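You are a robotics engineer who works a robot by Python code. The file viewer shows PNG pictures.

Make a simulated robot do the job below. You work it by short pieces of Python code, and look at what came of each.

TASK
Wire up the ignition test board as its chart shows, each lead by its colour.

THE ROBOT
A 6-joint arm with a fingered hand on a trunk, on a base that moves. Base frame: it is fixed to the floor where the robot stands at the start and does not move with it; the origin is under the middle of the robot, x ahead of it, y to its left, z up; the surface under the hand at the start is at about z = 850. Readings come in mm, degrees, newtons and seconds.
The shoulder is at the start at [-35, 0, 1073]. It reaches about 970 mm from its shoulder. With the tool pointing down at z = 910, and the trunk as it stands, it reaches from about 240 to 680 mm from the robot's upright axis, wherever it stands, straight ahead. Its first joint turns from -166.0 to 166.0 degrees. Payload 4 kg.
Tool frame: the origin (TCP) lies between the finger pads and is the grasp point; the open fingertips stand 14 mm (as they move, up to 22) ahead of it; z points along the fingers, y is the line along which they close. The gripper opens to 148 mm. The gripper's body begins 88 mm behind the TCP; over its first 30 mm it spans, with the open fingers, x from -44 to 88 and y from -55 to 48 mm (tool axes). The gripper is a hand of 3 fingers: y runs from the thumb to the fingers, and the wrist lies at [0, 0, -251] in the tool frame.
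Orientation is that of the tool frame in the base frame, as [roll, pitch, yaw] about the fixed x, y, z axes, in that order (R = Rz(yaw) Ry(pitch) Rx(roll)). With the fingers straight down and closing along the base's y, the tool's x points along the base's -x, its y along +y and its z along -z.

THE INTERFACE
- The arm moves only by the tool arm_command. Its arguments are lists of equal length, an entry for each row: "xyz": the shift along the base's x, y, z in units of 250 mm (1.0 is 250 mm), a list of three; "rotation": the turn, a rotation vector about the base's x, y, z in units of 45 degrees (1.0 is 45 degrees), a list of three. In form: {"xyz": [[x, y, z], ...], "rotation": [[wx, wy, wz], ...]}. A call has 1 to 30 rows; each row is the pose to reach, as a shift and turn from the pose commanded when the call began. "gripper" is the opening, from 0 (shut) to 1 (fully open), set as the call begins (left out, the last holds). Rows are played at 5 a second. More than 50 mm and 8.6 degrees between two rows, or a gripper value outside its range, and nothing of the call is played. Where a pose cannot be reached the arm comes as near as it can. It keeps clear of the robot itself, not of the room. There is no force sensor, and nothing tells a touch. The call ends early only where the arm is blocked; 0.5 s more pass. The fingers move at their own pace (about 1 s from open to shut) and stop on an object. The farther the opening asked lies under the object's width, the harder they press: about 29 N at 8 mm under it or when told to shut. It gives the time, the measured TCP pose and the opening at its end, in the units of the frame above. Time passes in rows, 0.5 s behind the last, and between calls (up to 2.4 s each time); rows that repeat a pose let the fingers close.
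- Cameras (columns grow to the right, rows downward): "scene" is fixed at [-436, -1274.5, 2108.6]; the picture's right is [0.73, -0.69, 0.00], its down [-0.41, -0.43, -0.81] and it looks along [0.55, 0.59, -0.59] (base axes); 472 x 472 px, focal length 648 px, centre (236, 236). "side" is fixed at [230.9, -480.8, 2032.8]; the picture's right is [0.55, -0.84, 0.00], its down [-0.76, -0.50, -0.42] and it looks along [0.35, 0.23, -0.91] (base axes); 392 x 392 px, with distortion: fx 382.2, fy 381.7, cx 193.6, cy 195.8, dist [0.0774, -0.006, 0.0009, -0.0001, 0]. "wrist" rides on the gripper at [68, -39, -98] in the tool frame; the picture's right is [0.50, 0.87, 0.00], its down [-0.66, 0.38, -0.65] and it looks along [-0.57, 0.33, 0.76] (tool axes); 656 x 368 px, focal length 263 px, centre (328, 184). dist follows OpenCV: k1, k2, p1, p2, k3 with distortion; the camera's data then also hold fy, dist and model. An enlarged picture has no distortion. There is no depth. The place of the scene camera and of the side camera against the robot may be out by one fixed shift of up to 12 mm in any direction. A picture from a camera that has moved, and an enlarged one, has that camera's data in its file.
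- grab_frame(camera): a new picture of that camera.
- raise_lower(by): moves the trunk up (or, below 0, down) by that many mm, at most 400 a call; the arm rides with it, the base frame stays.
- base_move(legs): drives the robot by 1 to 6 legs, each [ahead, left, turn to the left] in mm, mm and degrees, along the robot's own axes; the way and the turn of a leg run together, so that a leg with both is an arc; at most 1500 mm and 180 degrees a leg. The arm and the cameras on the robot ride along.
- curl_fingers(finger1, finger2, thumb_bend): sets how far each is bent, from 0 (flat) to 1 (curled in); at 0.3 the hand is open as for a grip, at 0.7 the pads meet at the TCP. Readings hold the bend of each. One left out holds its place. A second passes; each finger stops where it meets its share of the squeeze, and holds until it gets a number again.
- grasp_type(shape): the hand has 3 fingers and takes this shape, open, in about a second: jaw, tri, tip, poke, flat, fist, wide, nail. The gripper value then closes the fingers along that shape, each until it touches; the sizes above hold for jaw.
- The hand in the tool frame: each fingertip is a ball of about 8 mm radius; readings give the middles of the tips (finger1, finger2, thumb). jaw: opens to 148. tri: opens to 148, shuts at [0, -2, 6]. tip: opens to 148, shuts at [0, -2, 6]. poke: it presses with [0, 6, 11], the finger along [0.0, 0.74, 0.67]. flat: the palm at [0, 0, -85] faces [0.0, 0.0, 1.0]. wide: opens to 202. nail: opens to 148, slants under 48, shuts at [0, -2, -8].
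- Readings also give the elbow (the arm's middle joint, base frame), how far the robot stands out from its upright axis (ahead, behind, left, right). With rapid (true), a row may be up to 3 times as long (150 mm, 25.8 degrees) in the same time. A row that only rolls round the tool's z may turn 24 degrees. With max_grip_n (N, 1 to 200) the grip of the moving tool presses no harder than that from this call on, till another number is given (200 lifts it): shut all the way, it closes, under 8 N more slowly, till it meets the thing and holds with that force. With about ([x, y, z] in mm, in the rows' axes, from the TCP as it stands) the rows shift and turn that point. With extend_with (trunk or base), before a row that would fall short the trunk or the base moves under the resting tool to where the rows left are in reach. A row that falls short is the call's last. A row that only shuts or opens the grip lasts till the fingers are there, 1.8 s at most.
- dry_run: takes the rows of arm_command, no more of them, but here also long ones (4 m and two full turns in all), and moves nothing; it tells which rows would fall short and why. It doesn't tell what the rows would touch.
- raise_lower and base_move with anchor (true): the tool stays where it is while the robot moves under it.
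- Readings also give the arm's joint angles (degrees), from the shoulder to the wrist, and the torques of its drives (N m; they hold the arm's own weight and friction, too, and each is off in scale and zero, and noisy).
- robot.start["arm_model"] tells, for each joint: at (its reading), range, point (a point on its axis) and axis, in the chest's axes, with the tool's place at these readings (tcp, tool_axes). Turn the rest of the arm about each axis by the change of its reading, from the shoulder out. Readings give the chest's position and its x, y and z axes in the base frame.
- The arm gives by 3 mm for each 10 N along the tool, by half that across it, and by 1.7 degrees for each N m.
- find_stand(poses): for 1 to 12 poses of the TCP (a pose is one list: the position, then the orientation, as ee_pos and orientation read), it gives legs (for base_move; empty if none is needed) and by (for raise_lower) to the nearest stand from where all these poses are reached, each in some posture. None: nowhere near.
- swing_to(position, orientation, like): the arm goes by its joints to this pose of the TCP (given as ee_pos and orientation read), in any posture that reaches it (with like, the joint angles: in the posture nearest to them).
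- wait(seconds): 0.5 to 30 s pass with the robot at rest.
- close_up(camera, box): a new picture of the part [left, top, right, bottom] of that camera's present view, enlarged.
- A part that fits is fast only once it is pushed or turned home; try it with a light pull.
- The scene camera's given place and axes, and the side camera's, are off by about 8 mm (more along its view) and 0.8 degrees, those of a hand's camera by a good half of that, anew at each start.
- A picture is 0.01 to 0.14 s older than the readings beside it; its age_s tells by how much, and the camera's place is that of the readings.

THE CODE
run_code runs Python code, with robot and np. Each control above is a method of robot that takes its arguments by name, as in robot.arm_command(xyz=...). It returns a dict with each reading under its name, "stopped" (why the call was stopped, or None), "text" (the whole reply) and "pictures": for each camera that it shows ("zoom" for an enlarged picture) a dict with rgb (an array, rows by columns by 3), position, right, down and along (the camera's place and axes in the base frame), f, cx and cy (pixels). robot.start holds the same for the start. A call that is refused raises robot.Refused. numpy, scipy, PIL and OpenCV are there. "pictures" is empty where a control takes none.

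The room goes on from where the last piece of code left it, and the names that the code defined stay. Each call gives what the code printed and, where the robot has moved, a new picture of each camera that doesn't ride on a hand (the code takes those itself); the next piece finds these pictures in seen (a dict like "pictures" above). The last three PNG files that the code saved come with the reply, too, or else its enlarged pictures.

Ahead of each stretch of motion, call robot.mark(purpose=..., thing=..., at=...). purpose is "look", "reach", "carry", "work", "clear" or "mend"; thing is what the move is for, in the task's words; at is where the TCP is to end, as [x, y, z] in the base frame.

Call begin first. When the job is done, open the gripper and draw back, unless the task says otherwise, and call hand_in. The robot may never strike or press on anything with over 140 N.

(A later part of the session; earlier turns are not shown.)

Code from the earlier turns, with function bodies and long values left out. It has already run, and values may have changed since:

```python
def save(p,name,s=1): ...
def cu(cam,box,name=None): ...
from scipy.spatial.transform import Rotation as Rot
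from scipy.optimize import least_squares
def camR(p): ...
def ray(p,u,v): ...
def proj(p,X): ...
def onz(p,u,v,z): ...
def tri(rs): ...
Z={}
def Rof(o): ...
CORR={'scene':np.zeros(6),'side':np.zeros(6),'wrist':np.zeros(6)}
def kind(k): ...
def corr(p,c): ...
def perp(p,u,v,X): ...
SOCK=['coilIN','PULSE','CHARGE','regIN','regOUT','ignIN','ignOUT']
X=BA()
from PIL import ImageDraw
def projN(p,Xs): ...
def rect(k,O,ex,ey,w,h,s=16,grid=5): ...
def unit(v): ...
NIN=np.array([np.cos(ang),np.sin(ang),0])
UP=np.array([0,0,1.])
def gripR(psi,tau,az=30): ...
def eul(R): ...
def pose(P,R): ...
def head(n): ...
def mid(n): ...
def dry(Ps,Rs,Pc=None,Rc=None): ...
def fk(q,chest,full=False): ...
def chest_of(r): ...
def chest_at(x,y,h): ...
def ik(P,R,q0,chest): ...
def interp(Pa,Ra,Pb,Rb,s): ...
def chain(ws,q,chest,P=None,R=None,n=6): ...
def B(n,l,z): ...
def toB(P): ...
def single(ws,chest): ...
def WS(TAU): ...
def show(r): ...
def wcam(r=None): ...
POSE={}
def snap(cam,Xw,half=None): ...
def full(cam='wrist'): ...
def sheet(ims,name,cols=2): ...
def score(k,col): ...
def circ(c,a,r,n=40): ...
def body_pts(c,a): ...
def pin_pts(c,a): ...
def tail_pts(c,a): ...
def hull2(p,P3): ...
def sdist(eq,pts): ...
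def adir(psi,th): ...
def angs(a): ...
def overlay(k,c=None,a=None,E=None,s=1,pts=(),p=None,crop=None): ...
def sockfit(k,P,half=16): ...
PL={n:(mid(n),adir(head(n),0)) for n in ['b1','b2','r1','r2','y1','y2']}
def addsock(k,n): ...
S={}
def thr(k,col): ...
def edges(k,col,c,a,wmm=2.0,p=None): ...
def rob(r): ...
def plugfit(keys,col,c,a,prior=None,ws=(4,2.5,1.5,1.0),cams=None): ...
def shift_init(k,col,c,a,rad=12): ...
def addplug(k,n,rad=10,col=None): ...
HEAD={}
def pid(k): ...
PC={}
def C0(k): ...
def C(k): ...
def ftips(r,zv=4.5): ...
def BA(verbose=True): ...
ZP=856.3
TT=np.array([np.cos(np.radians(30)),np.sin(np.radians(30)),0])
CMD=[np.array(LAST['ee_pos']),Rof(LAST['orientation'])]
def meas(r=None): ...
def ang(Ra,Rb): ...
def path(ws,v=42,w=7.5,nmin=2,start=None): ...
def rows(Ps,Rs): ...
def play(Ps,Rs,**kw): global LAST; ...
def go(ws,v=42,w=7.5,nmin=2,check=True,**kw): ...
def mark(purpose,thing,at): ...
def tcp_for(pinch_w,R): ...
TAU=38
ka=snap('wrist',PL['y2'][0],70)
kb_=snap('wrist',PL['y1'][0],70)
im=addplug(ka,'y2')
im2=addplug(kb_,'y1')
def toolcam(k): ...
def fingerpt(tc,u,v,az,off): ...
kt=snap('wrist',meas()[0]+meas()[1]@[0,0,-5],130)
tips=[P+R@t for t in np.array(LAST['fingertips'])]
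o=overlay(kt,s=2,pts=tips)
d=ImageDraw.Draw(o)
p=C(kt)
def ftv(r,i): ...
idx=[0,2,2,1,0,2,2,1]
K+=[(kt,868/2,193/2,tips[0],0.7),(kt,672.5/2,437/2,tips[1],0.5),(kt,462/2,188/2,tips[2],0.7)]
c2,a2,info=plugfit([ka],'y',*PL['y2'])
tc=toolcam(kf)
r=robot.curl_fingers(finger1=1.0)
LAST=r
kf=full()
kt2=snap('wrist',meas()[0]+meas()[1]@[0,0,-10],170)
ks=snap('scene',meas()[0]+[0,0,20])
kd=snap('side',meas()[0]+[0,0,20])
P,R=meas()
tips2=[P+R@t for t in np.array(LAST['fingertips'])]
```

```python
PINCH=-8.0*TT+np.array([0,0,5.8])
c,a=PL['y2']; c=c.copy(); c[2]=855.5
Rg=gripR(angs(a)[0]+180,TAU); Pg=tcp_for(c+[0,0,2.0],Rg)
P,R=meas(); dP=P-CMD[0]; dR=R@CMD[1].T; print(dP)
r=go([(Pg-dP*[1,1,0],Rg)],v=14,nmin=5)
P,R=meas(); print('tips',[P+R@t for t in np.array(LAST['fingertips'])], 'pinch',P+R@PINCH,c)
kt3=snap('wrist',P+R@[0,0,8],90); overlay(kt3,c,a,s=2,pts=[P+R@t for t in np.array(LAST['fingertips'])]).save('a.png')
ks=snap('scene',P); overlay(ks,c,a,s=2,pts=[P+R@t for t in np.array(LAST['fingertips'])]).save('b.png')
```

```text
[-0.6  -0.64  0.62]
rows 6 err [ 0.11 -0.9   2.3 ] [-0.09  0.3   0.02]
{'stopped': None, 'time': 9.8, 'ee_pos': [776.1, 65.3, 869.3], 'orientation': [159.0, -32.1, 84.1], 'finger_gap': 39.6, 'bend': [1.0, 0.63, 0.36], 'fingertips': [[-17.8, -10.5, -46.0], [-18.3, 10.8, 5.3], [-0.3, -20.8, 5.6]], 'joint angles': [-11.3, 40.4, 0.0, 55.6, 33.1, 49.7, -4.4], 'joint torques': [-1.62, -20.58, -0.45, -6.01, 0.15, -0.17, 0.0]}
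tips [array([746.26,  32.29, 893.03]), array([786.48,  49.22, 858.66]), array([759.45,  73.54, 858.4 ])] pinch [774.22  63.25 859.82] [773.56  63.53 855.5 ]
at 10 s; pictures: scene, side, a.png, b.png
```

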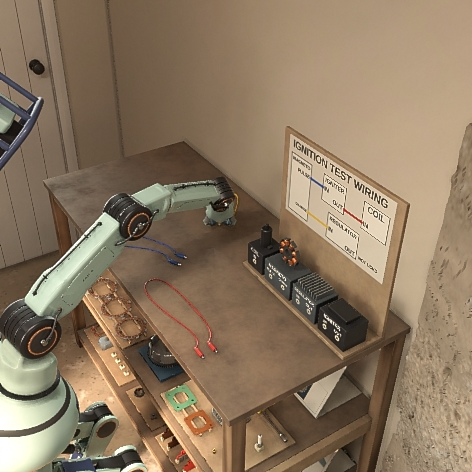

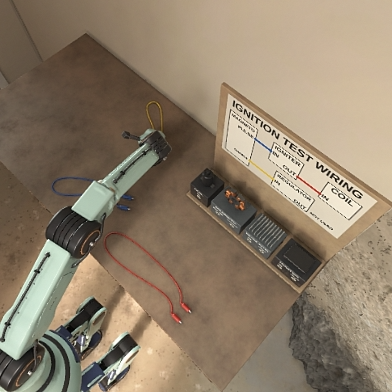

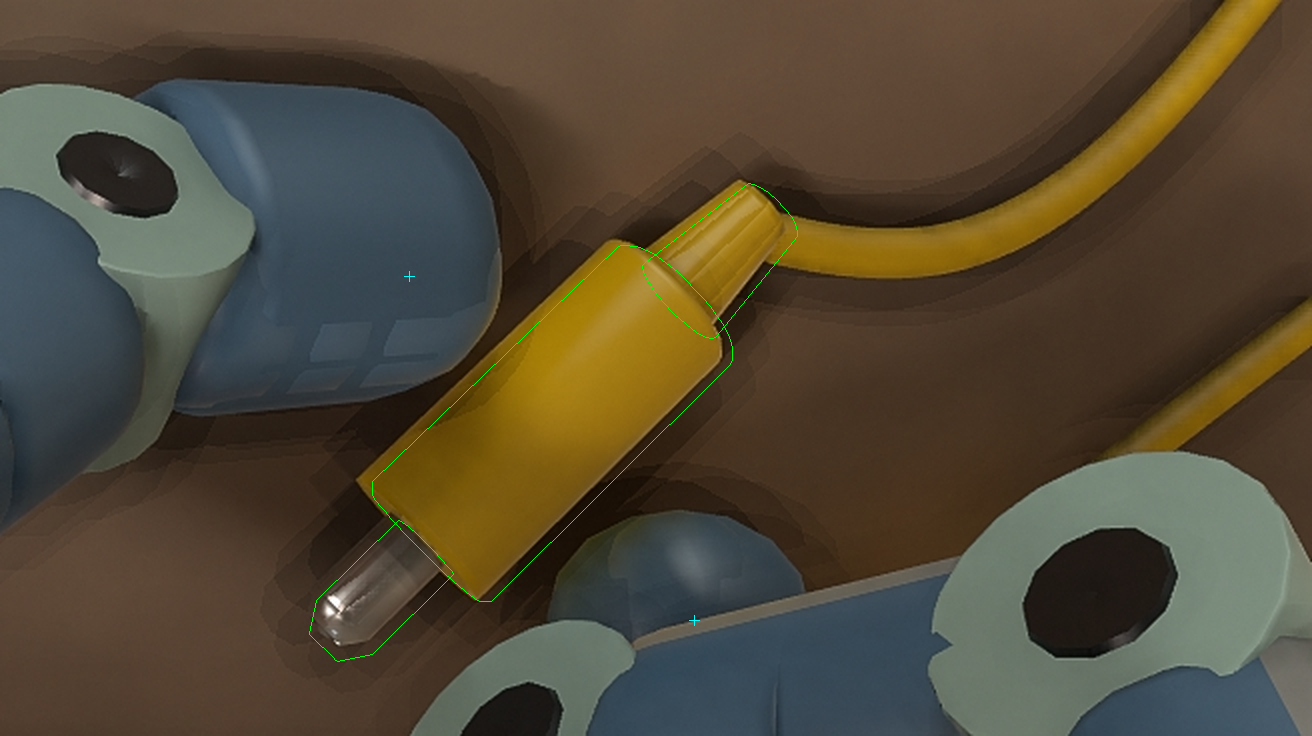

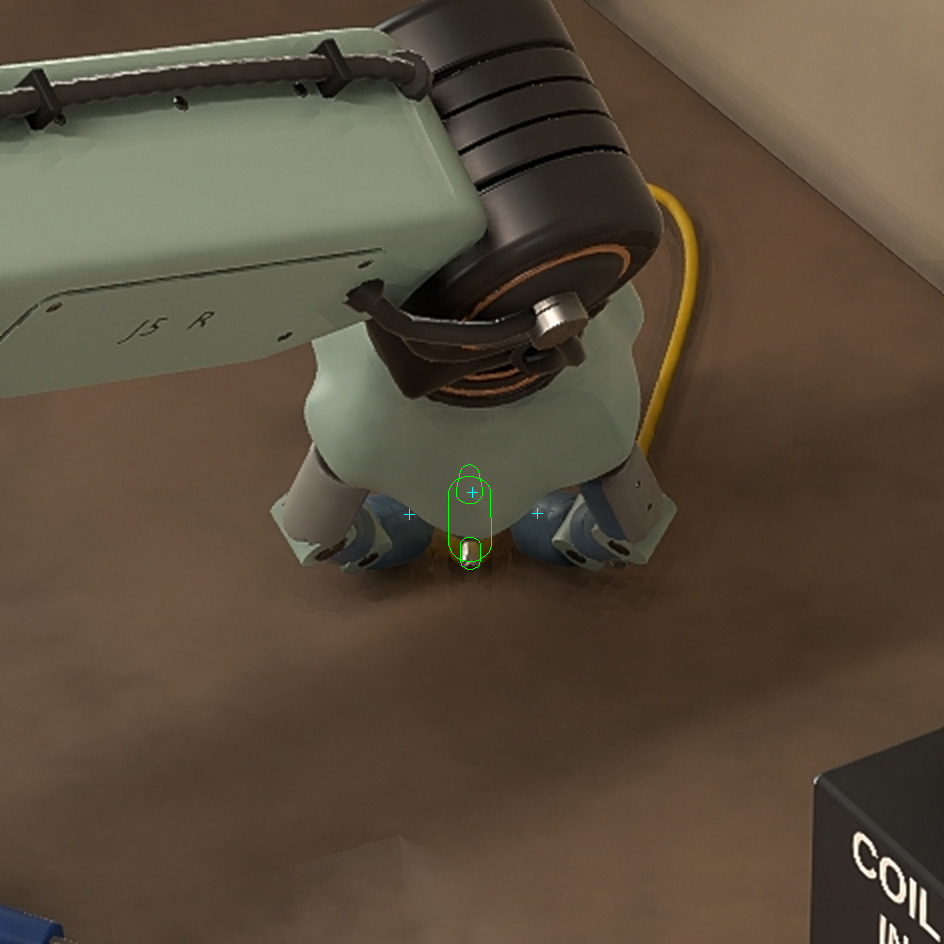

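```python
PL['y2']=(np.array([773.0,64,856.]),PL['y2'][1])
im=addplug(kt3,'y2')
c2,a2,info=plugfit([kt3],'y',*PL['y2']); print('free fit',c2,angs(a2),info,plugfit.sg)
mark('carry','yellow lead',B(-130,-200,870))
r=robot.curl_fingers(finger2=0.7,thumb_bend=0.7); LAST=r; show(r)
P,R=meas(); print('err',P-CMD[0],'tips',[P+R@t for t in np.array(LAST['fingertips'])])
kt4=snap('wrist',P+R@[0,0,8],90); c2,a2,info=plugfit([kt4],'y',*PL['y2']); print('free fit',c2,angs(a2),info,plugfit.sg)
overlay(kt4,c2,a2,plugfit.E[kt4][0],s=2,pts=[P+R@t for t in np.array(LAST['fingertips'])]).save('a.png')
```

```text
w_20 y2 [-0.53  0.1  -0.  ] [-132.1   -0. ] {'w_20': (71, 0.05)}
free fit [772.03  64.4  857.03] (np.float64(-131.7708645467013), np.float64(-0.5877068333600745)) {'w_20': (73, 0.03)} [0.42 0.31 0.93 2.05 3.88]
{'stopped': None, 'time': 10.9, 'ee_pos': [776.2, 64.5, 869.9], 'orientation': [158.9, -32.3, 83.9], 'finger_gap': 39.0, 'bend': [1.0, 0.68, 0.39], 'fingertips': [[-17.8, -10.5, -46.0], [-11.1, 5.2, 5.9], [0.4, -29.0, 2.2]], 'joint angles': [-11.3, 40.3, 0.0, 55.8, 33.3, 49.2, -4.3], 'joint torques': [-1.47, -20.53, -0.45, -5.75, 0.06, 0.46, -0.02]}
err [ 0.21 -1.7   2.9 ] tips [array([746.17,  31.55, 893.47]), array([782.35,  56.36, 860.9 ]), array([750.83,  74.26, 859.55])]
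free fit [770.31  66.29 857.62] (np.float64(-131.3206414544457), np.float64(-0.8565886675712485)) {'w_22': (87, 0.03)} [0.37 0.27 0.81 2.03 3.91]
at 11 s; pictures: scene, side, a.png
```

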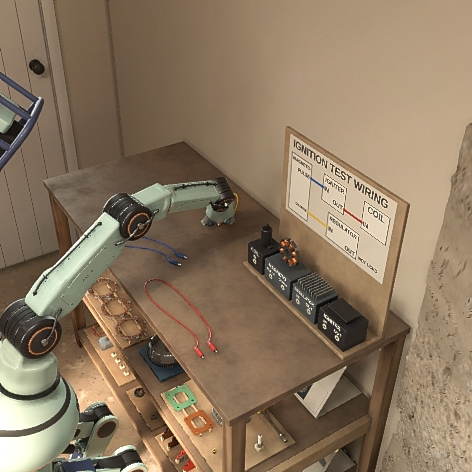

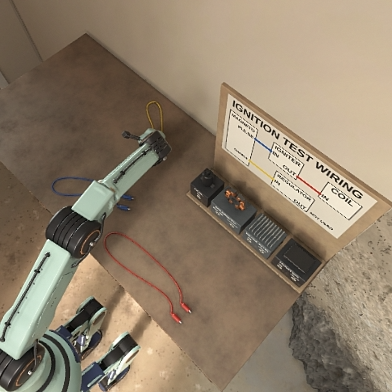

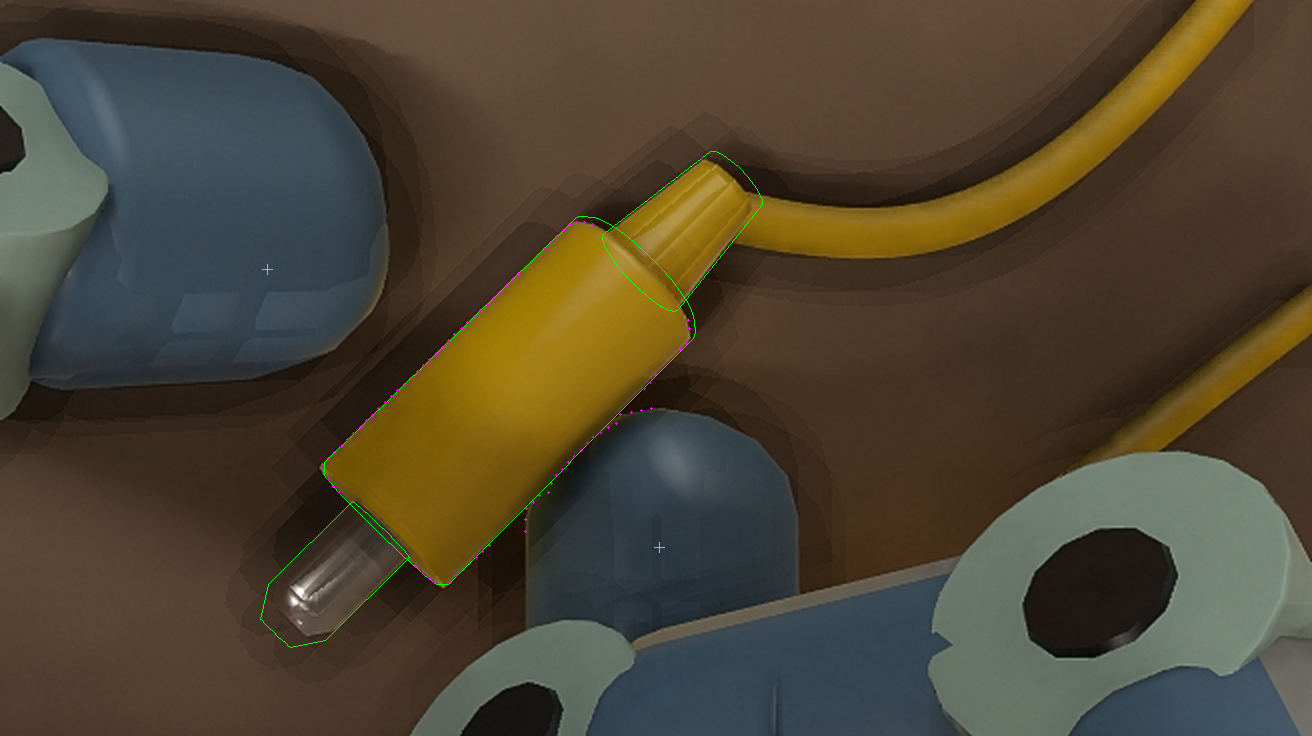

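```python
r=robot.grab_frame(camera='wrist'); print(r['text']); print(r.keys())
save(r['pictures']['wrist'],'a.png',2)
```

```text
taken
dict_keys(['stopped', 'text', 'taken', 'pictures'])
at 11 s; pictures: a.png
```

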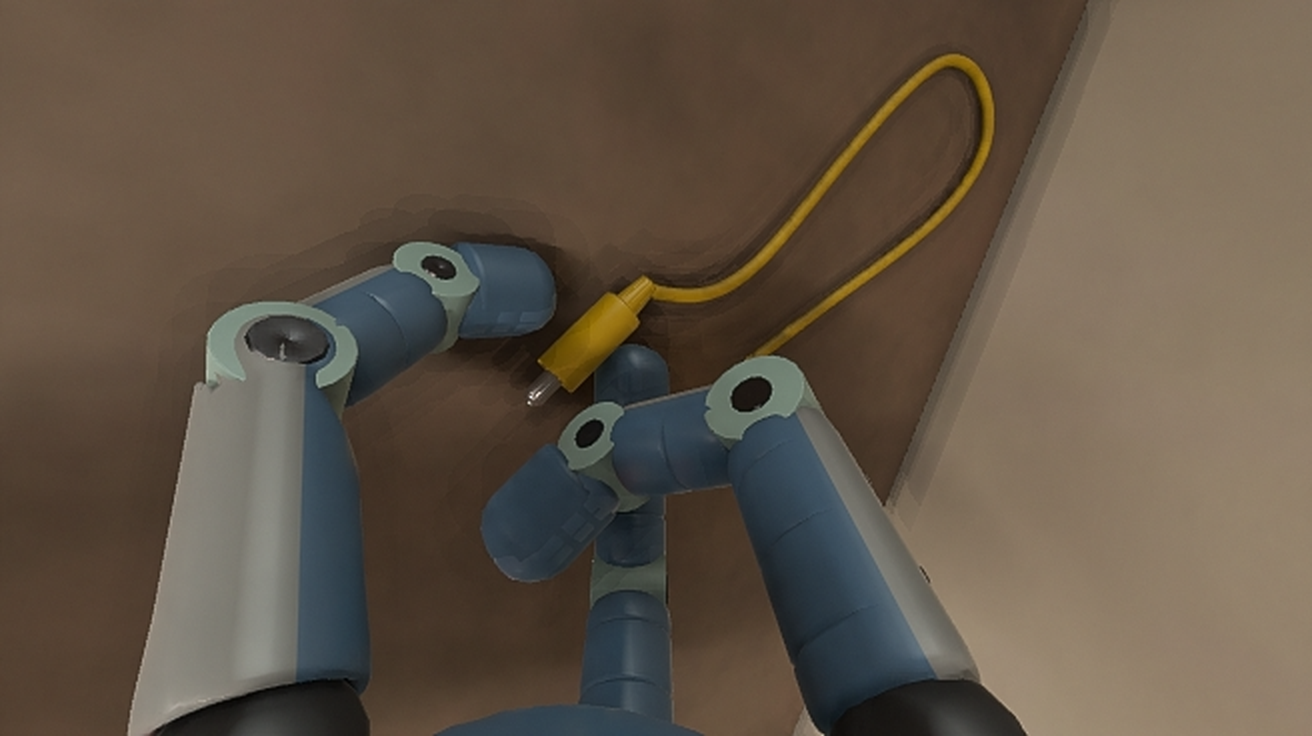

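```python
kn=full(); tcn=toolcam(kn)
print('before curl  PIP',fingerpt(tc,165,173,270,11.5),'DIP',fingerpt(tc,251,152,270,9.5))
print('after f1 curl PIP',fingerpt(toolcam(kt2),88/2,301/2,270,11.5),'DIP',fingerpt(toolcam(kt2),404/2,208/2,270,9.5))
print('touchdown DIP',fingerpt(toolcam(kt3),118/2,173/2,270,9.5))
print('now PIP',fingerpt(tcn,286/2,338/2,270,11.5),'DIP',fingerpt(tcn,438/2,266/2,270,9.5))
print('f1 now PIP',fingerpt(tcn,751/2,395/2,30,10.5),'DIP',fingerpt(tcn,589/2,433/2,30,9.5))
print(LAST['text'])
P,R=meas(); ks=snap('scene',P); k5=snap('wrist',P+R@[0,0,8],90)
sheet([k5,kt4,ks],'a.png')
```

```text
before curl  PIP [ 52.5  -42.62] DIP [ 33.29 -14.94]
after f1 curl PIP [ 52.29 -42.22] DIP [ 34.76 -13.5 ]
touchdown DIP [ 39.47 -11.2 ]
now PIP [ 58.43 -42.2 ] DIP [47.33 -9.69]
f1 now PIP [ 30.21 -37.86] DIP [ -3.06 -29.93]
time: 10.9
ee_pos: [776.2, 64.5, 869.9]
orientation: [158.9, -32.3, 83.9]
finger_gap: 39.0
shape: fingers
bend: [1.0, 0.68, 0.39]
fingertips: [[-17.8, -10.5, -46.0], [-11.1, 5.2, 5.9], [0.4, -29.0, 2.2]]
joint angles: [-11.3, 40.3, 0.0, 55.8, 33.3, 49.2, -4.3]
joint torques: [-1.47, -20.53, -0.45, -5.75, 0.06, 0.46, -0.02]
elbow: [331.4, -58.4, 1140.4]
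trunk travel left (down, up): [-95.0, 222.0]
robot x, y, heading: [42.0, -61.1, -10.2]
stands out: [725.0, 317.0, 362.0, 260.0]
chest position: [-16.6, -52.5, 951.0]
chest axes: [[0.9613, -0.1686, -0.2179], [0.1727, 0.985, 0.0002], [0.2146, -0.0378, 0.976]]
at 11 s; pictures: a.png
```

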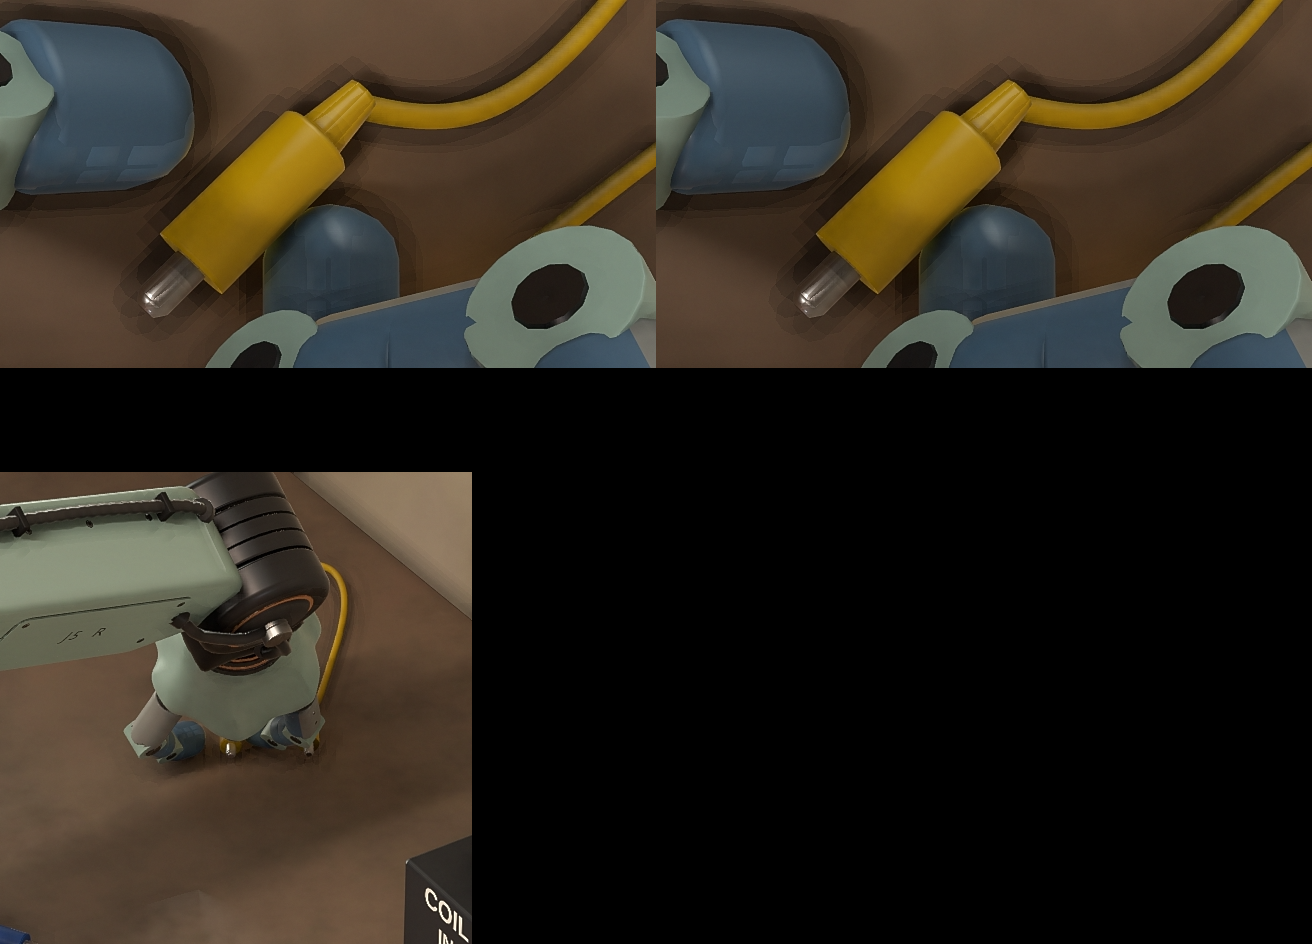

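```python
r=robot.wait(seconds=1.0); LAST=r; show(r)
P,R=meas(); print('err',P-CMD[0],'tips',[P+R@t for t in np.array(LAST['fingertips'])])
kn=full(); save(Z[kn],'a.png',2)
```

```text
{'stopped': None, 'time': 11.9, 'ee_pos': [776.2, 64.5, 869.9], 'orientation': [158.9, -32.3, 83.9], 'finger_gap': 39.0, 'bend': [1.0, 0.68, 0.39], 'fingertips': [[-17.8, -10.5, -46.0], [-11.1, 5.2, 5.9], [0.4, -29.0, 2.2]], 'joint angles': [-11.3, 40.3, 0.0, 55.8, 33.3, 49.2, -4.3], 'joint torques': [-1.53, -20.84, -0.45, -5.49, 0.03, 0.46, -0.01]}
err [ 0.21 -1.7   2.9 ] tips [array([746.17,  31.55, 893.47]), array([782.35,  56.36, 860.9 ]), array([750.83,  74.26, 859.55])]
at 12 s; pictures: scene, side, a.png
```

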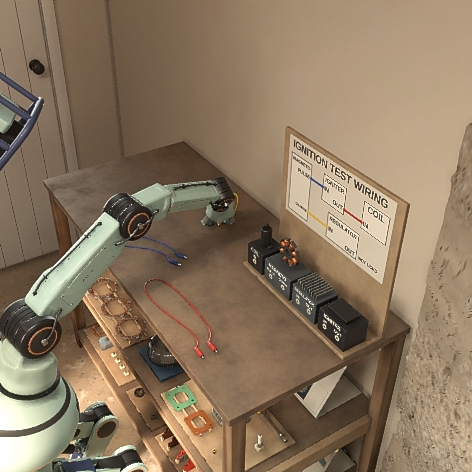

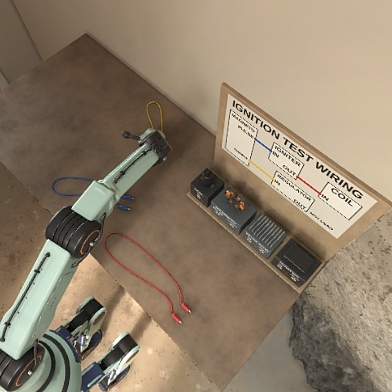

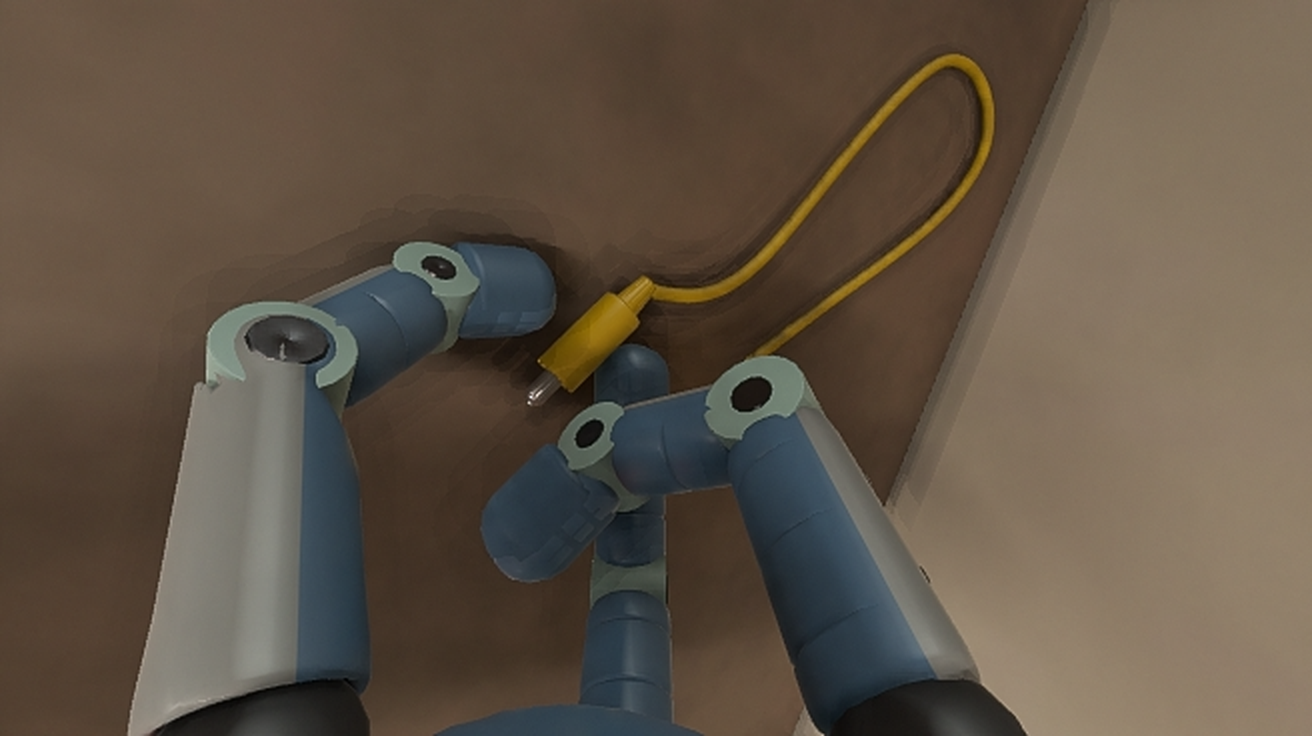

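```python
Pup=CMD[0]-CMD[1][:,2]*15+UP*14
mark('mend','yellow lead',Pup)
r=go([(Pup,CMD[1])],v=12,nmin=3)
kn=full(); save(Z[kn],'a.png',2)
```

```text
rows 4 err [-0.91 -0.14 -0.62] [ 0.1   0.19 -0.33]
{'stopped': None, 'time': 13.1, 'ee_pos': [768.9, 59.2, 892.2], 'orientation': [158.9, -32.3, 83.8], 'finger_gap': 42.5, 'bend': [1.0, 0.68, 0.39], 'fingertips': [[-17.8, -10.5, -46.0], [-10.6, 4.6, 6.4], [0.9, -37.2, 3.3]], 'joint angles': [-10.8, 37.6, 0.0, 56.9, 32.8, 50.8, -3.7], 'joint torques': [-1.15, -23.58, -0.4, -8.2, 0.44, -0.1, 0.05]}
at 13 s; pictures: scene, side, a.png
```

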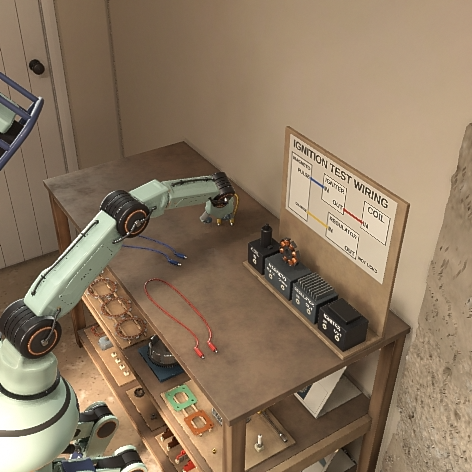

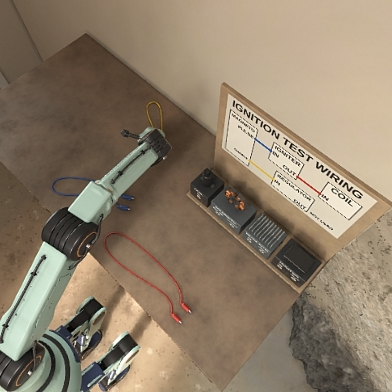

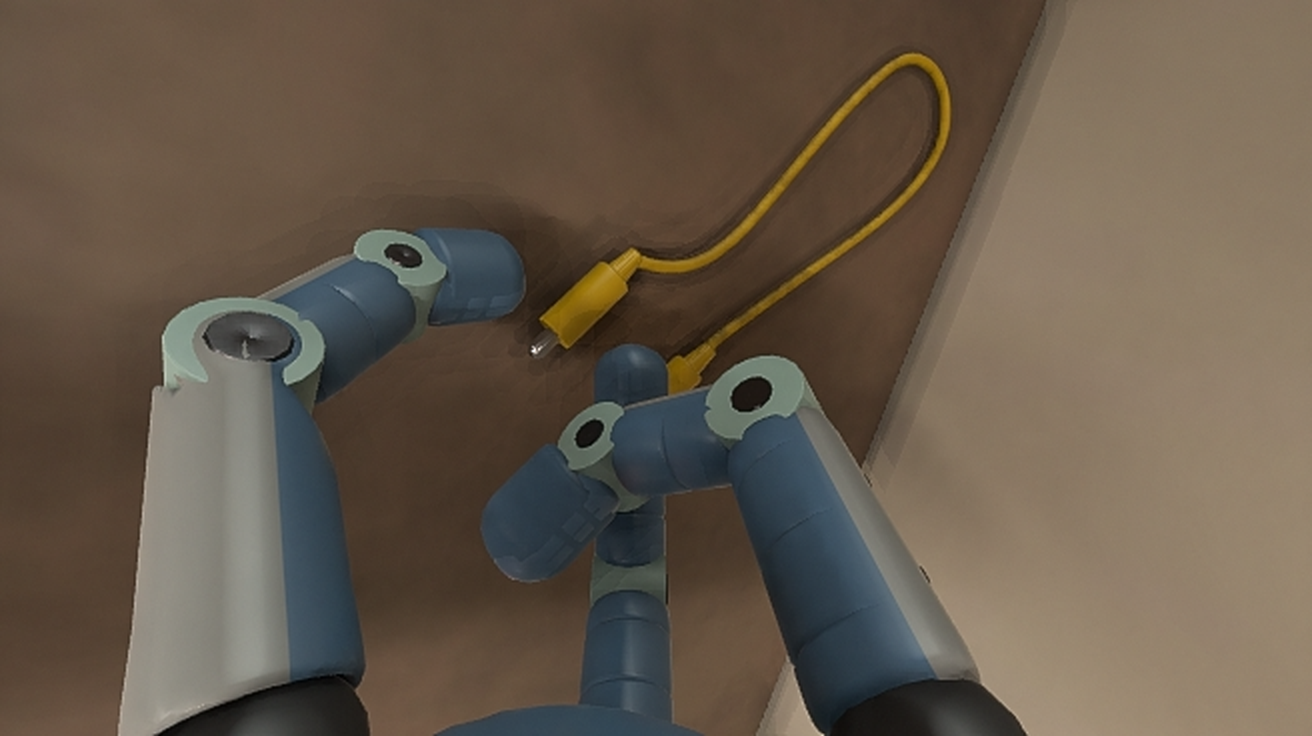

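```python
r=robot.curl_fingers(finger2=0.63,thumb_bend=0.63); LAST=r; show(r)
kn=full(); save(Z[kn],'a.png',2)
```

```text
{'stopped': None, 'time': 14.0, 'ee_pos': [769.1, 59.4, 892.1], 'orientation': [158.9, -32.3, 83.8], 'finger_gap': 33.5, 'bend': [1.0, 0.63, 0.64], 'fingertips': [[-17.8, -10.5, -46.0], [-18.0, 9.6, 5.8], [-0.5, -14.5, 0.1]], 'joint angles': [-10.8, 37.7, 0.0, 56.9, 32.8, 50.8, -3.7], 'joint torques': [-1.02, -24.0, -0.48, -7.9, 0.53, -0.16, 0.03]}
at 14 s; pictures: scene, side, a.png
```

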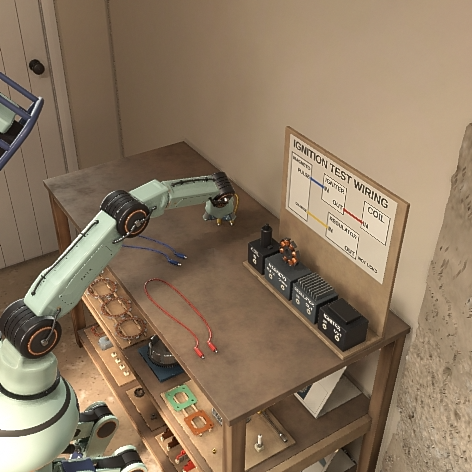

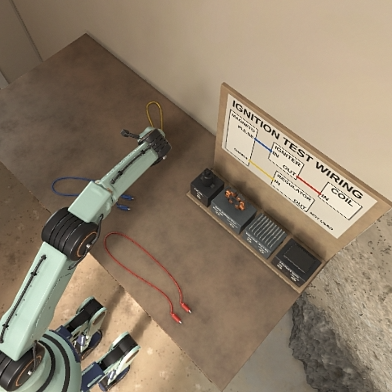

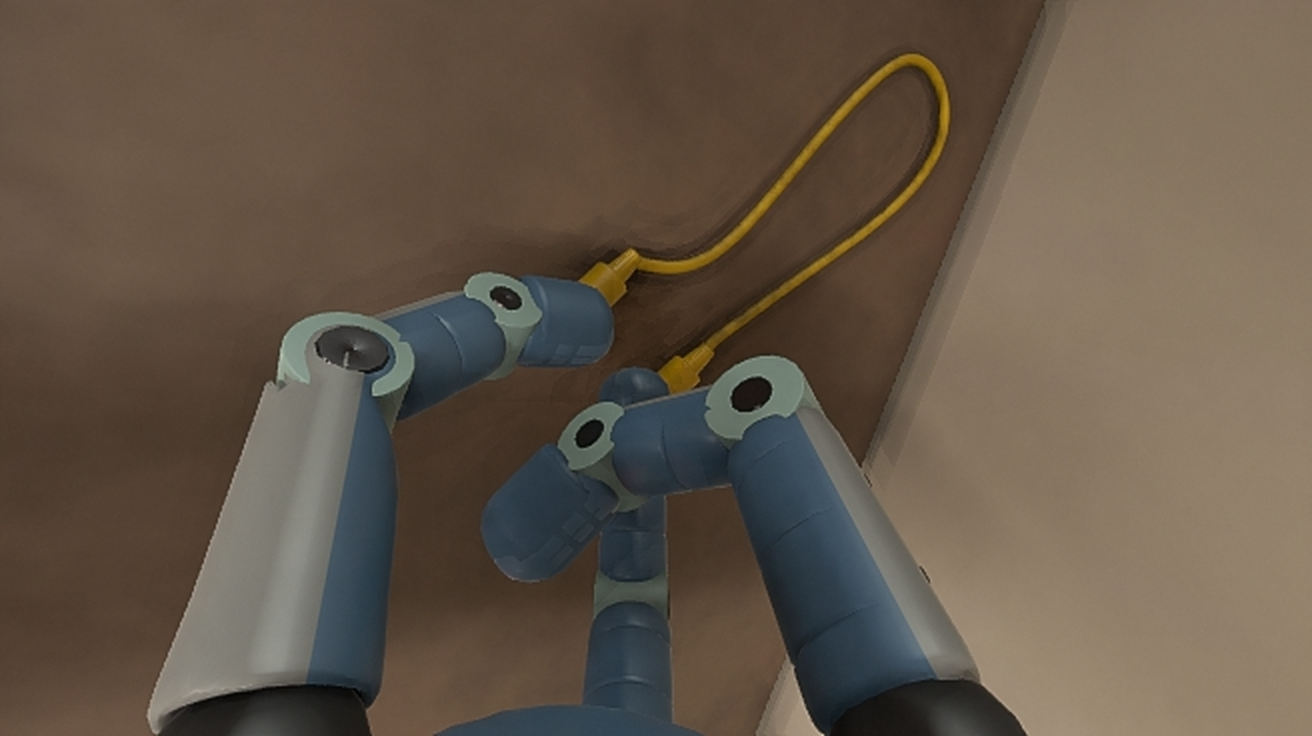

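```python
def jang(pip,dip,tip,base=(40,-88)):
    pts=np.array([base,pip,dip,tip]); d=np.diff(pts,axis=0); a=np.degrees(np.arctan2(-d[:,0],d[:,1])); return np.round(np.r_[a[0],np.diff(a)]),np.round(np.linalg.norm(d,axis=1),1),round(a[2])
fp=lambda u,v,o: fingerpt(tcn,u/2,v/2,270,o)
print('open',jang([63.7,-47.3],[75.5,-17.1],[81.5,6.2]))
print('A',jang([52.5,-42.6],[33.3,-14.9],[22,5.6]))
print('B',jang([52.3,-42.2],[34.8,-13.5],[22,5.6]))
print('D',jang(fp(286,338,11.5),fp(438,266,9.5),[29,2.2]))
print('E',jang(fp(249,336,11.5),fp(403,255,9.5),[37.2,3.3]))
print('F',jang(fp(352,349,11.5),fp(505,297,9.5),[14.5,0.1]))
print('f1 .63',jang([50.3,-41.1],[38.1,-9.3],[21.4,5.3]),'f1 1.0',jang([30.2,-37.9],[-3.1,-29.9],[-20.7,-46]))
P,R=meas(); k5=snap('wrist',P+R@[0,-15,-10],130); overlay(k5,s=2,pts=[P+R@t for t in np.array(LAST['fingertips'])]).save('a.png')
```

```text
open (array([-30.,   9.,   7.]), array([47.1, 32.4, 24.1]), -14)
A (array([-15.,  50.,  -6.]), array([47.1, 33.7, 23.4]), 29)
B (array([-15.,  46.,   2.]), array([47.4, 33.6, 23. ]), 34)
D (array([-22.,  41.,  38.]), array([49.4, 34.4, 21.9]), 57)
E (array([-27.,  41.,  34.]), array([49.1, 34.2, 21.6]), 49)
F (array([-13.,  43.,  32.]), array([49.4, 34.3, 21.9]), 62)
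f1 .63 (array([-12.,  33.,  28.]), array([48. , 34.1, 22.2]), 49) f1 1.0 (array([11., 65., 56.]), array([51. , 34.2, 23.9]), 132)
at 14 s; pictures: a.png
```

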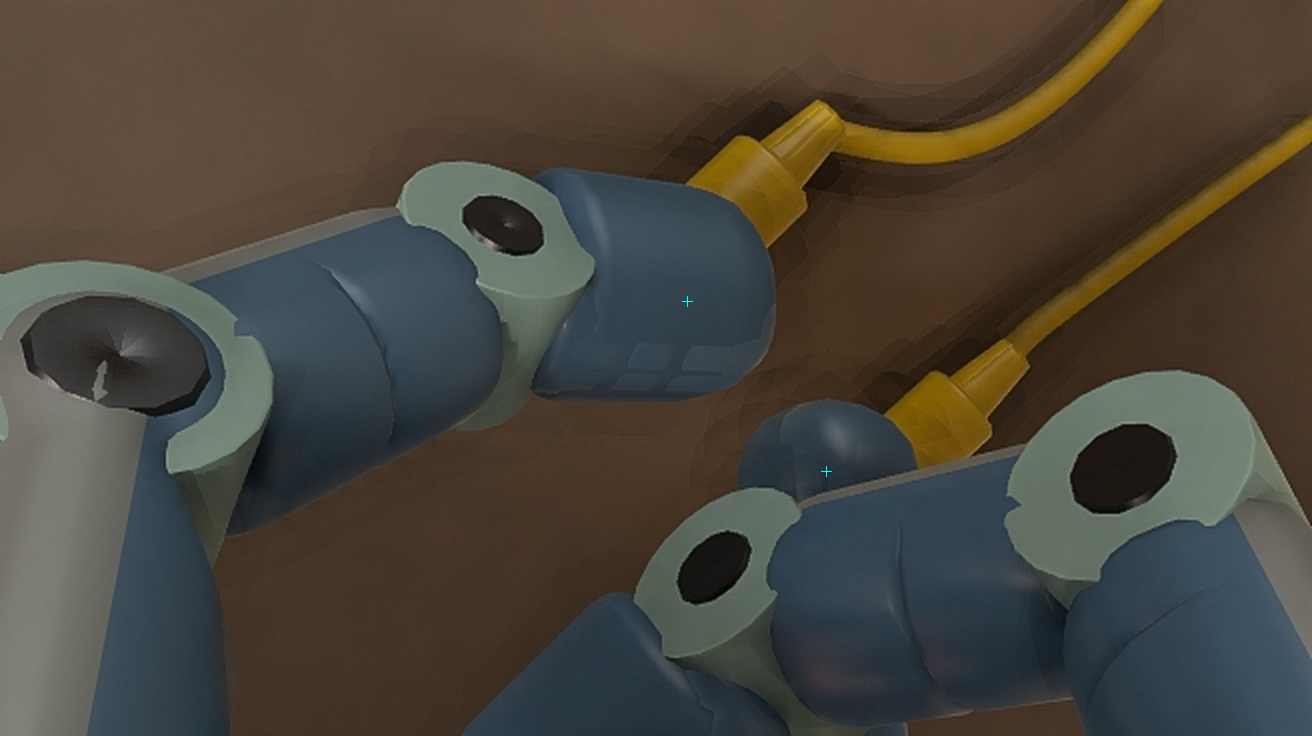

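```python
r=robot.wait(seconds=1.0); LAST=r; show(r)
kn=full(); save(Z[kn],'a.png',2)
```

```text
{'stopped': None, 'time': 15.0, 'ee_pos': [769.1, 59.4, 892.2], 'orientation': [158.9, -32.3, 83.8], 'finger_gap': 33.5, 'bend': [1.0, 0.63, 0.64], 'fingertips': [[-17.8, -10.5, -46.0], [-18.0, 9.6, 5.8], [-0.5, -14.5, 0.1]], 'joint angles': [-10.8, 37.7, 0.0, 56.9, 32.8, 50.8, -3.7], 'joint torques': [-1.08, -23.86, -0.37, -8.03, 0.5, -0.17, 0.01]}
at 15 s; pictures: scene, side, a.png
```

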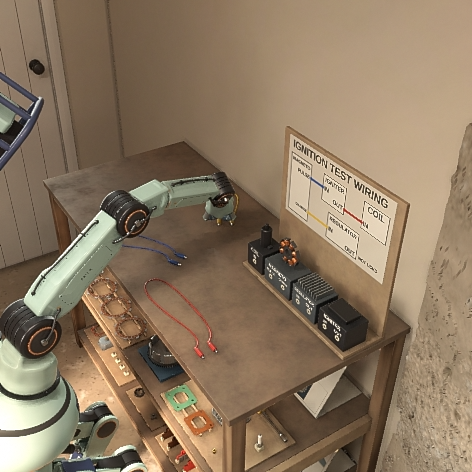

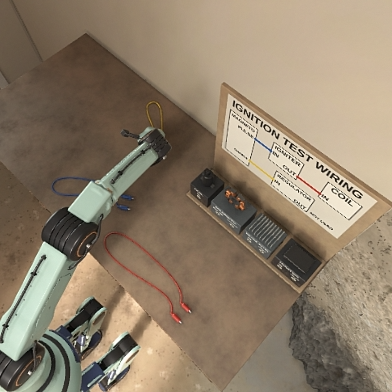

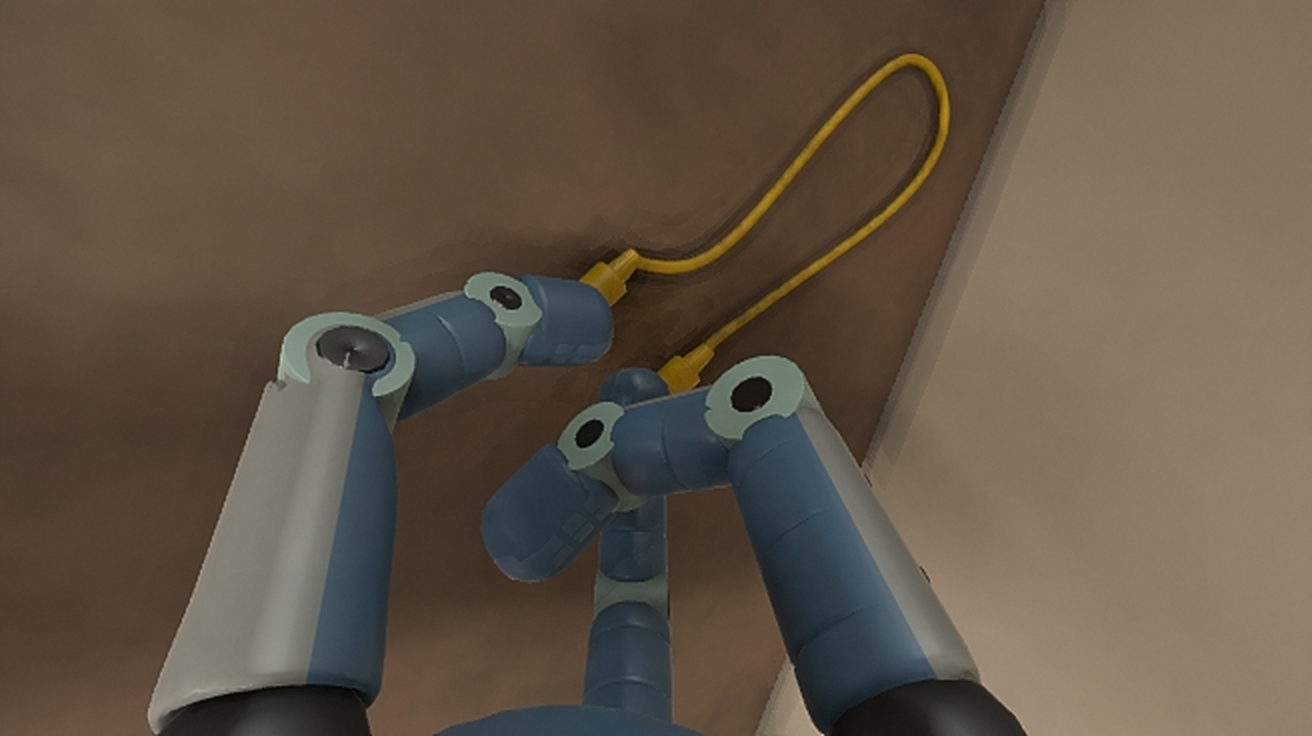

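```python
CH=chest_of(LAST)
def gR(psi,tau,rho=0):
    return Rot.from_rotvec(adir(psi,0)*np.radians(-rho)).as_matrix()@gripR(psi,tau,270)   # rho>0: wrist leans to the left
PINCH=np.array([0,8.0,5.8])
for tau,rho in [(30,0),(30,20),(30,35),(36,0)]:
    print('tau',tau,'rho',rho)
    single([(k,tcp_for(X[k]-20*NIN,gR(-10.6,tau,rho)),gR(-10.6,tau,rho)) for k in SOCK if k!='regOUT'],CH)
for tau in (30,36):
    print(tau); single([(n,tcp_for(PL[n][0],gR(angs(PL[n][1])[0],tau)),gR(angs(PL[n][1])[0],tau)) for n in ['b1','b2','r1','r2']]+[('y2rev',tcp_for(PL['y2'][0],gR(48,tau)),gR(48,tau))],CH)
```

```text
tau 30 rho 0
  coilIN   [  3.  17.  90.   4.  31. 175.] 0.0
  PULSE    [ 13.  18.  88.  15.  33. 158.] 0.0
  CHARGE   [ 19.  21.  84.  22.  36. 148.] 0.0
  regIN    [ 27.  25.  77.  27.  41. 139.] 0.0
  ignIN    [ 37.  37.  59.  30.  52. 132.] 0.0
  ignOUT   [ 41.  44.  45.  30.  59. 132.] 0.0
tau 30 rho 20
  coilIN   [  -6.   18.   90.  -39.   36. -152.] 0.0
  PULSE    [   4.   18.   91.  -31.   30. -166.] 0.0
  CHARGE   [  11.   19.   89.  -22.   28. -178.] 0.0
  regIN    [ 19.  21.  85.  -9.  27. 165.] 0.0
  ignIN    [ 30.  29.  73.   8.  31. 142.] 0.0
  ignOUT   [ 35.  34.  65.  13.  35. 135.] 0.0
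tau 30 rho 35
  coilIN   [ -12.   21.   90.  -60.   46. -138.] 0.0
  PULSE    [  -2.   20.   93.  -60.   38. -143.] 0.0
  CHARGE   [   5.   20.   92.  -57.   32. -149.] 0.0
  regIN    [  13.   21.   90.  -52.   26. -159.] 0.0
  ignIN    [ 25.  27.  81. -31.  21. 173.] 0.0
  ignOUT   [ 30.  31.  75. -19.  21. 159.] 0.0
tau 36 rho 0
  coilIN   [  3.  15.  96.   6.  21. 173.] 0.0
  PULSE    [ 13.  16.  94.  24.  24. 149.] 0.0
  CHARGE   [ 20.  19.  90.  33.  28. 137.] 0.0
  regIN    [ 28.  23.  84.  38.  34. 129.] 0.0
  ignIN    [ 38.  34.  67.  40.  45. 123.] 0.0
  ignOUT   [ 42.  40.  55.  39.  51. 123.] 0.0
30
  b1       [-32.  21.  93. -42.  64. -67.] 0.0
  b2       [-32.  15. 102. -43.  61. -64.] 0.0
  r1       [ 18.   4. 118. -38.  43. -80.] 0.0
  r2       [ 20.  -1. 125. -39.  40. -79.] 0.0
  y2rev    [-13.  76. -21.  18.  91. 138.] 0.0
36
  b1       [-34.  22.  94. -48.  66. -61.] 0.0
  b2       [-34.  17. 103. -49.  64. -58.] 0.0
  r1       [ 14.   4. 120. -48.  45. -68.] 0.0
  r2       [ 16.  -0. 127. -50.  42. -67.] 0.0
  y2rev    [-12.  82. -30.  23.  90. 139.] 0.0
at 15 s; pictures: none, as the robot has not moved
```

```python
src_zp=856.0
def BAz(verbose=False):
    BA(verbose)
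# table height known by touch: add it as a pull on the plugs' height
def BA(verbose=True):
    names=list(S); pids=sorted({pid(a) for k in names for a,_,_ in S[k] if kind(a)=='wrist'})
    X0=np.array([X[k] if k in X else onz(C(S[k][0][0]),*S[k][0][1:],ZP) for k in names])
    keys=sorted({a for k in names for a,_,_ in S[k]}|{o[0] for o in K})
    base={a:(np.array(Z[a]['position'],float),camR(Z[a])) for a in keys}
    obs=[(a,i,(u-Z[a]['cx'])/Z[a]['f'],(v-Z[a]['cy'])/Z[a]['f'],(0.15 if kind(a)=='wrist' else 0.35)) for i,k in enumerate(names) for a,u,v in S[k]]
    n0=18+6*len(pids); si=[names.index(k) for k in SOCK]; pi=[i for i,k in enumerate(names) if k in PL]
    def app(o,R,c): return o+R.T@c[:3], Rot.from_rotvec(np.radians(c[3:])).as_matrix()@R
    def f(x):
        cs={'scene':x[:6],'side':x[6:12],'wrist':x[12:18]}; pc=x[18:n0].reshape(-1,6); Xs=x[n0:].reshape(-1,3); cc={}; c0={}; r=[]
        for a in keys:
            cc[a]=c0[a]=app(*base[a],cs[kind(a)])
            if kind(a)=='wrist' and pid(a) in pids: cc[a]=app(*cc[a],pc[pids.index(pid(a))])
        for a,i,xn,yn,sg in obs:
            q=cc[a][1]@(Xs[i]-cc[a][0]); r+=[(q[0]-xn*q[2])/sg,(q[1]-yn*q[2])/sg]
        for a,u,v,Xk,sg in K:
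            q=c0[a][1]@(Xk-c0[a][0]); r+=[(q[0]-(u-Z[a]['cx'])/Z[a]['f']*q[2])/sg,(q[1]-(v-Z[a]['cy'])/Z[a]['f']*q[2])/sg]
        r=list(rob(np.array(r)/2)*2)
        for n in ('scene','side'): r+=list(cs[n][:3]/[8,8,11])+list(cs[n][3:]/0.55)
        r+=list(cs['wrist'][:3]/3.5)+list(cs['wrist'][3:]/0.35)
        r+=list((pc/[.3,.3,.3,.09,.09,.09]).ravel())
        zs=Xs[si,2]; r+=list((zs-zs.mean())/0.1)
        zs=Xs[pi,2]; r+=list((zs-zs.mean())/0.2); r.append((zs.mean()-856.1)/0.4)
        return np.array(r)
    x0=np.r_[CORR['scene'],CORR['side'],CORR['wrist'],np.concatenate([PC.get(p,np.zeros(6)) for p in pids]),X0.ravel()]
    s=least_squares(f,x0,method='lm',ftol=1e-5)
    CORR['scene'],CORR['side'],CORR['wrist']=s.x[:6],s.x[6:12],s.x[12:18]
    for p,c in zip(pids,s.x[18:n0].reshape(-1,6)): PC[p]=c
    Xn=dict(zip(names,s.x[n0:].reshape(-1,3))); sg=np.sqrt(np.diag(np.linalg.inv(s.jac.T@s.jac)))
    X.update(Xn)
    for n in names:
        if n in PL: PL[n]=(Xn[n],adir(np.median(HEAD[n][-2:]),0))
    globals()['ZP']=float(np.mean([Xn[names[i]][2] for i in pi]))
    print('cost',round(s.cost,1),'n',len(s.fun)-len(s.x),'ZP',round(ZP,2),'wrist',CORR['wrist'],'+-',sg[12:18])
    if verbose:
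        for i,k in enumerate(names): print(k,Xn[k],sg[n0+3*i:n0+3+3*i],np.array([np.linalg.norm(perp(C(a),u,v,Xn[k])) for a,u,v in S[k]]))
BA()
PL['y2b']=(PL['y2'][0]+[-2,2,0],adir(-131.3,0)); im=addplug(kt4,'y2b'); 
c=onz(C(kt4),*S['y2b'][0][1:],ZP); a=adir(HEAD['y2b'][0],0); print(c)
TAU=33
Rg=gR(angs(a)[0]+180,TAU); Pg=tcp_for(c+[0,0,2.0],Rg); Ppre=Pg-45*Rg[:,2]
mark('mend','yellow lead',Ppre)
r=go([(Ppre,Rg)],gripper=0.19)
r=robot.curl_fingers(thumb_bend=1.0); LAST=r; show(r)
kn=full(); save(Z[kn],'a.png',2)
```

```text
cost 21.4 n 87 ZP 855.97 wrist [ 5.07 -0.15 -4.74 -0.33 -0.14  0.06] +- [0.45 0.44 0.95 0.08 0.08 0.12]
coilIN [ 674.32 -202.16  891.68] [0.67 0.56 0.63] [0.14 0.08 0.03]
PULSE [ 658.9  -284.67  891.7 ] [0.78 0.67 0.64] [0.09 0.07 0.05 0.03]
CHARGE [ 647.85 -343.64  891.72] [0.88 0.76 0.65] [0.09 0.13 0.05]
regIN [ 634.61 -413.27  891.7 ] [1.05 0.88 0.65] [0.03 0.03]
regOUT [ 625.49 -462.37  891.7 ] [1.14 0.95 0.65] [0.03 0.03]
ignIN [ 612.62 -530.1   891.71] [1.27 1.05 0.65] [0.06 0.05]
ignOUT [ 603.   -581.13  891.71] [1.37 1.13 0.65] [0.09 0.08]
b1 [556.87   6.26 855.97] [0.44 0.4  0.41] [0.1  0.17 0.16 0.05 0.12]
b2 [519.89  -7.32 855.93] [0.44 0.44 0.41] [0.31 0.07 0.2  0.07 0.05]
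r1 [ 365.33 -357.05  855.95] [0.86 1.08 0.42] [0.08 0.1 ]
r2 [ 325.73 -350.28  855.96] [0.84 1.13 0.42] [0.06 0.07]
y1 [802.5   36.97 856.14] [0.57 0.45 0.42] [0.38 0.8  0.14 0.22 0.36 0.17]
y2 [772.55  63.81 855.85] [0.53 0.41 0.42] [0.11 0.29 0.08 0.21 0.21 0.14 0.01]
w_22 y2b [-0.11 -0.02  1.28] [-131.7   -0. ] {'w_22': (89, 0.07)}
[771.04  65.53 855.97]
rows 18 err [0.2  0.52 0.27] [ 0.22 -0.06 -0.23]
{'stopped': None, 'time': 18.9, 'ee_pos': [757.3, 50.4, 905.2], 'orientation': [-146.8, 0.1, -41.9], 'finger_gap': 28.1, 'bend': [0.62, 0.63, 0.62], 'fingertips': [[18.5, 10.3, 5.5], [-19.2, 11.1, 5.3], [0.6, -21.9, 6.3]], 'joint angles': [-11.2, 36.5, 0.0, 55.0, 26.3, 55.5, 121.3], 'joint torques': [-0.42, -24.16, -0.49, -7.87, 0.52, -0.32, -0.04]}
{'stopped': None, 'time': 20.2, 'ee_pos': [757.2, 50.1, 905.4], 'orientation': [-146.9, 0.0, -41.7], 'finger_gap': 35.5, 'bend': [0.62, 0.63, 1.0], 'fingertips': [[18.5, 10.3, 5.5], [-19.2, 11.1, 5.3], [0.0, 27.8, -38.6]], 'joint angles': [-11.2, 36.5, 0.0, 55.1, 26.3, 55.5, 121.1], 'joint torques': [-1.08, -23.54, -0.37, -8.07, 0.44, -0.21, -0.01]}
at 20 s; pictures: scene, side, a.png
```

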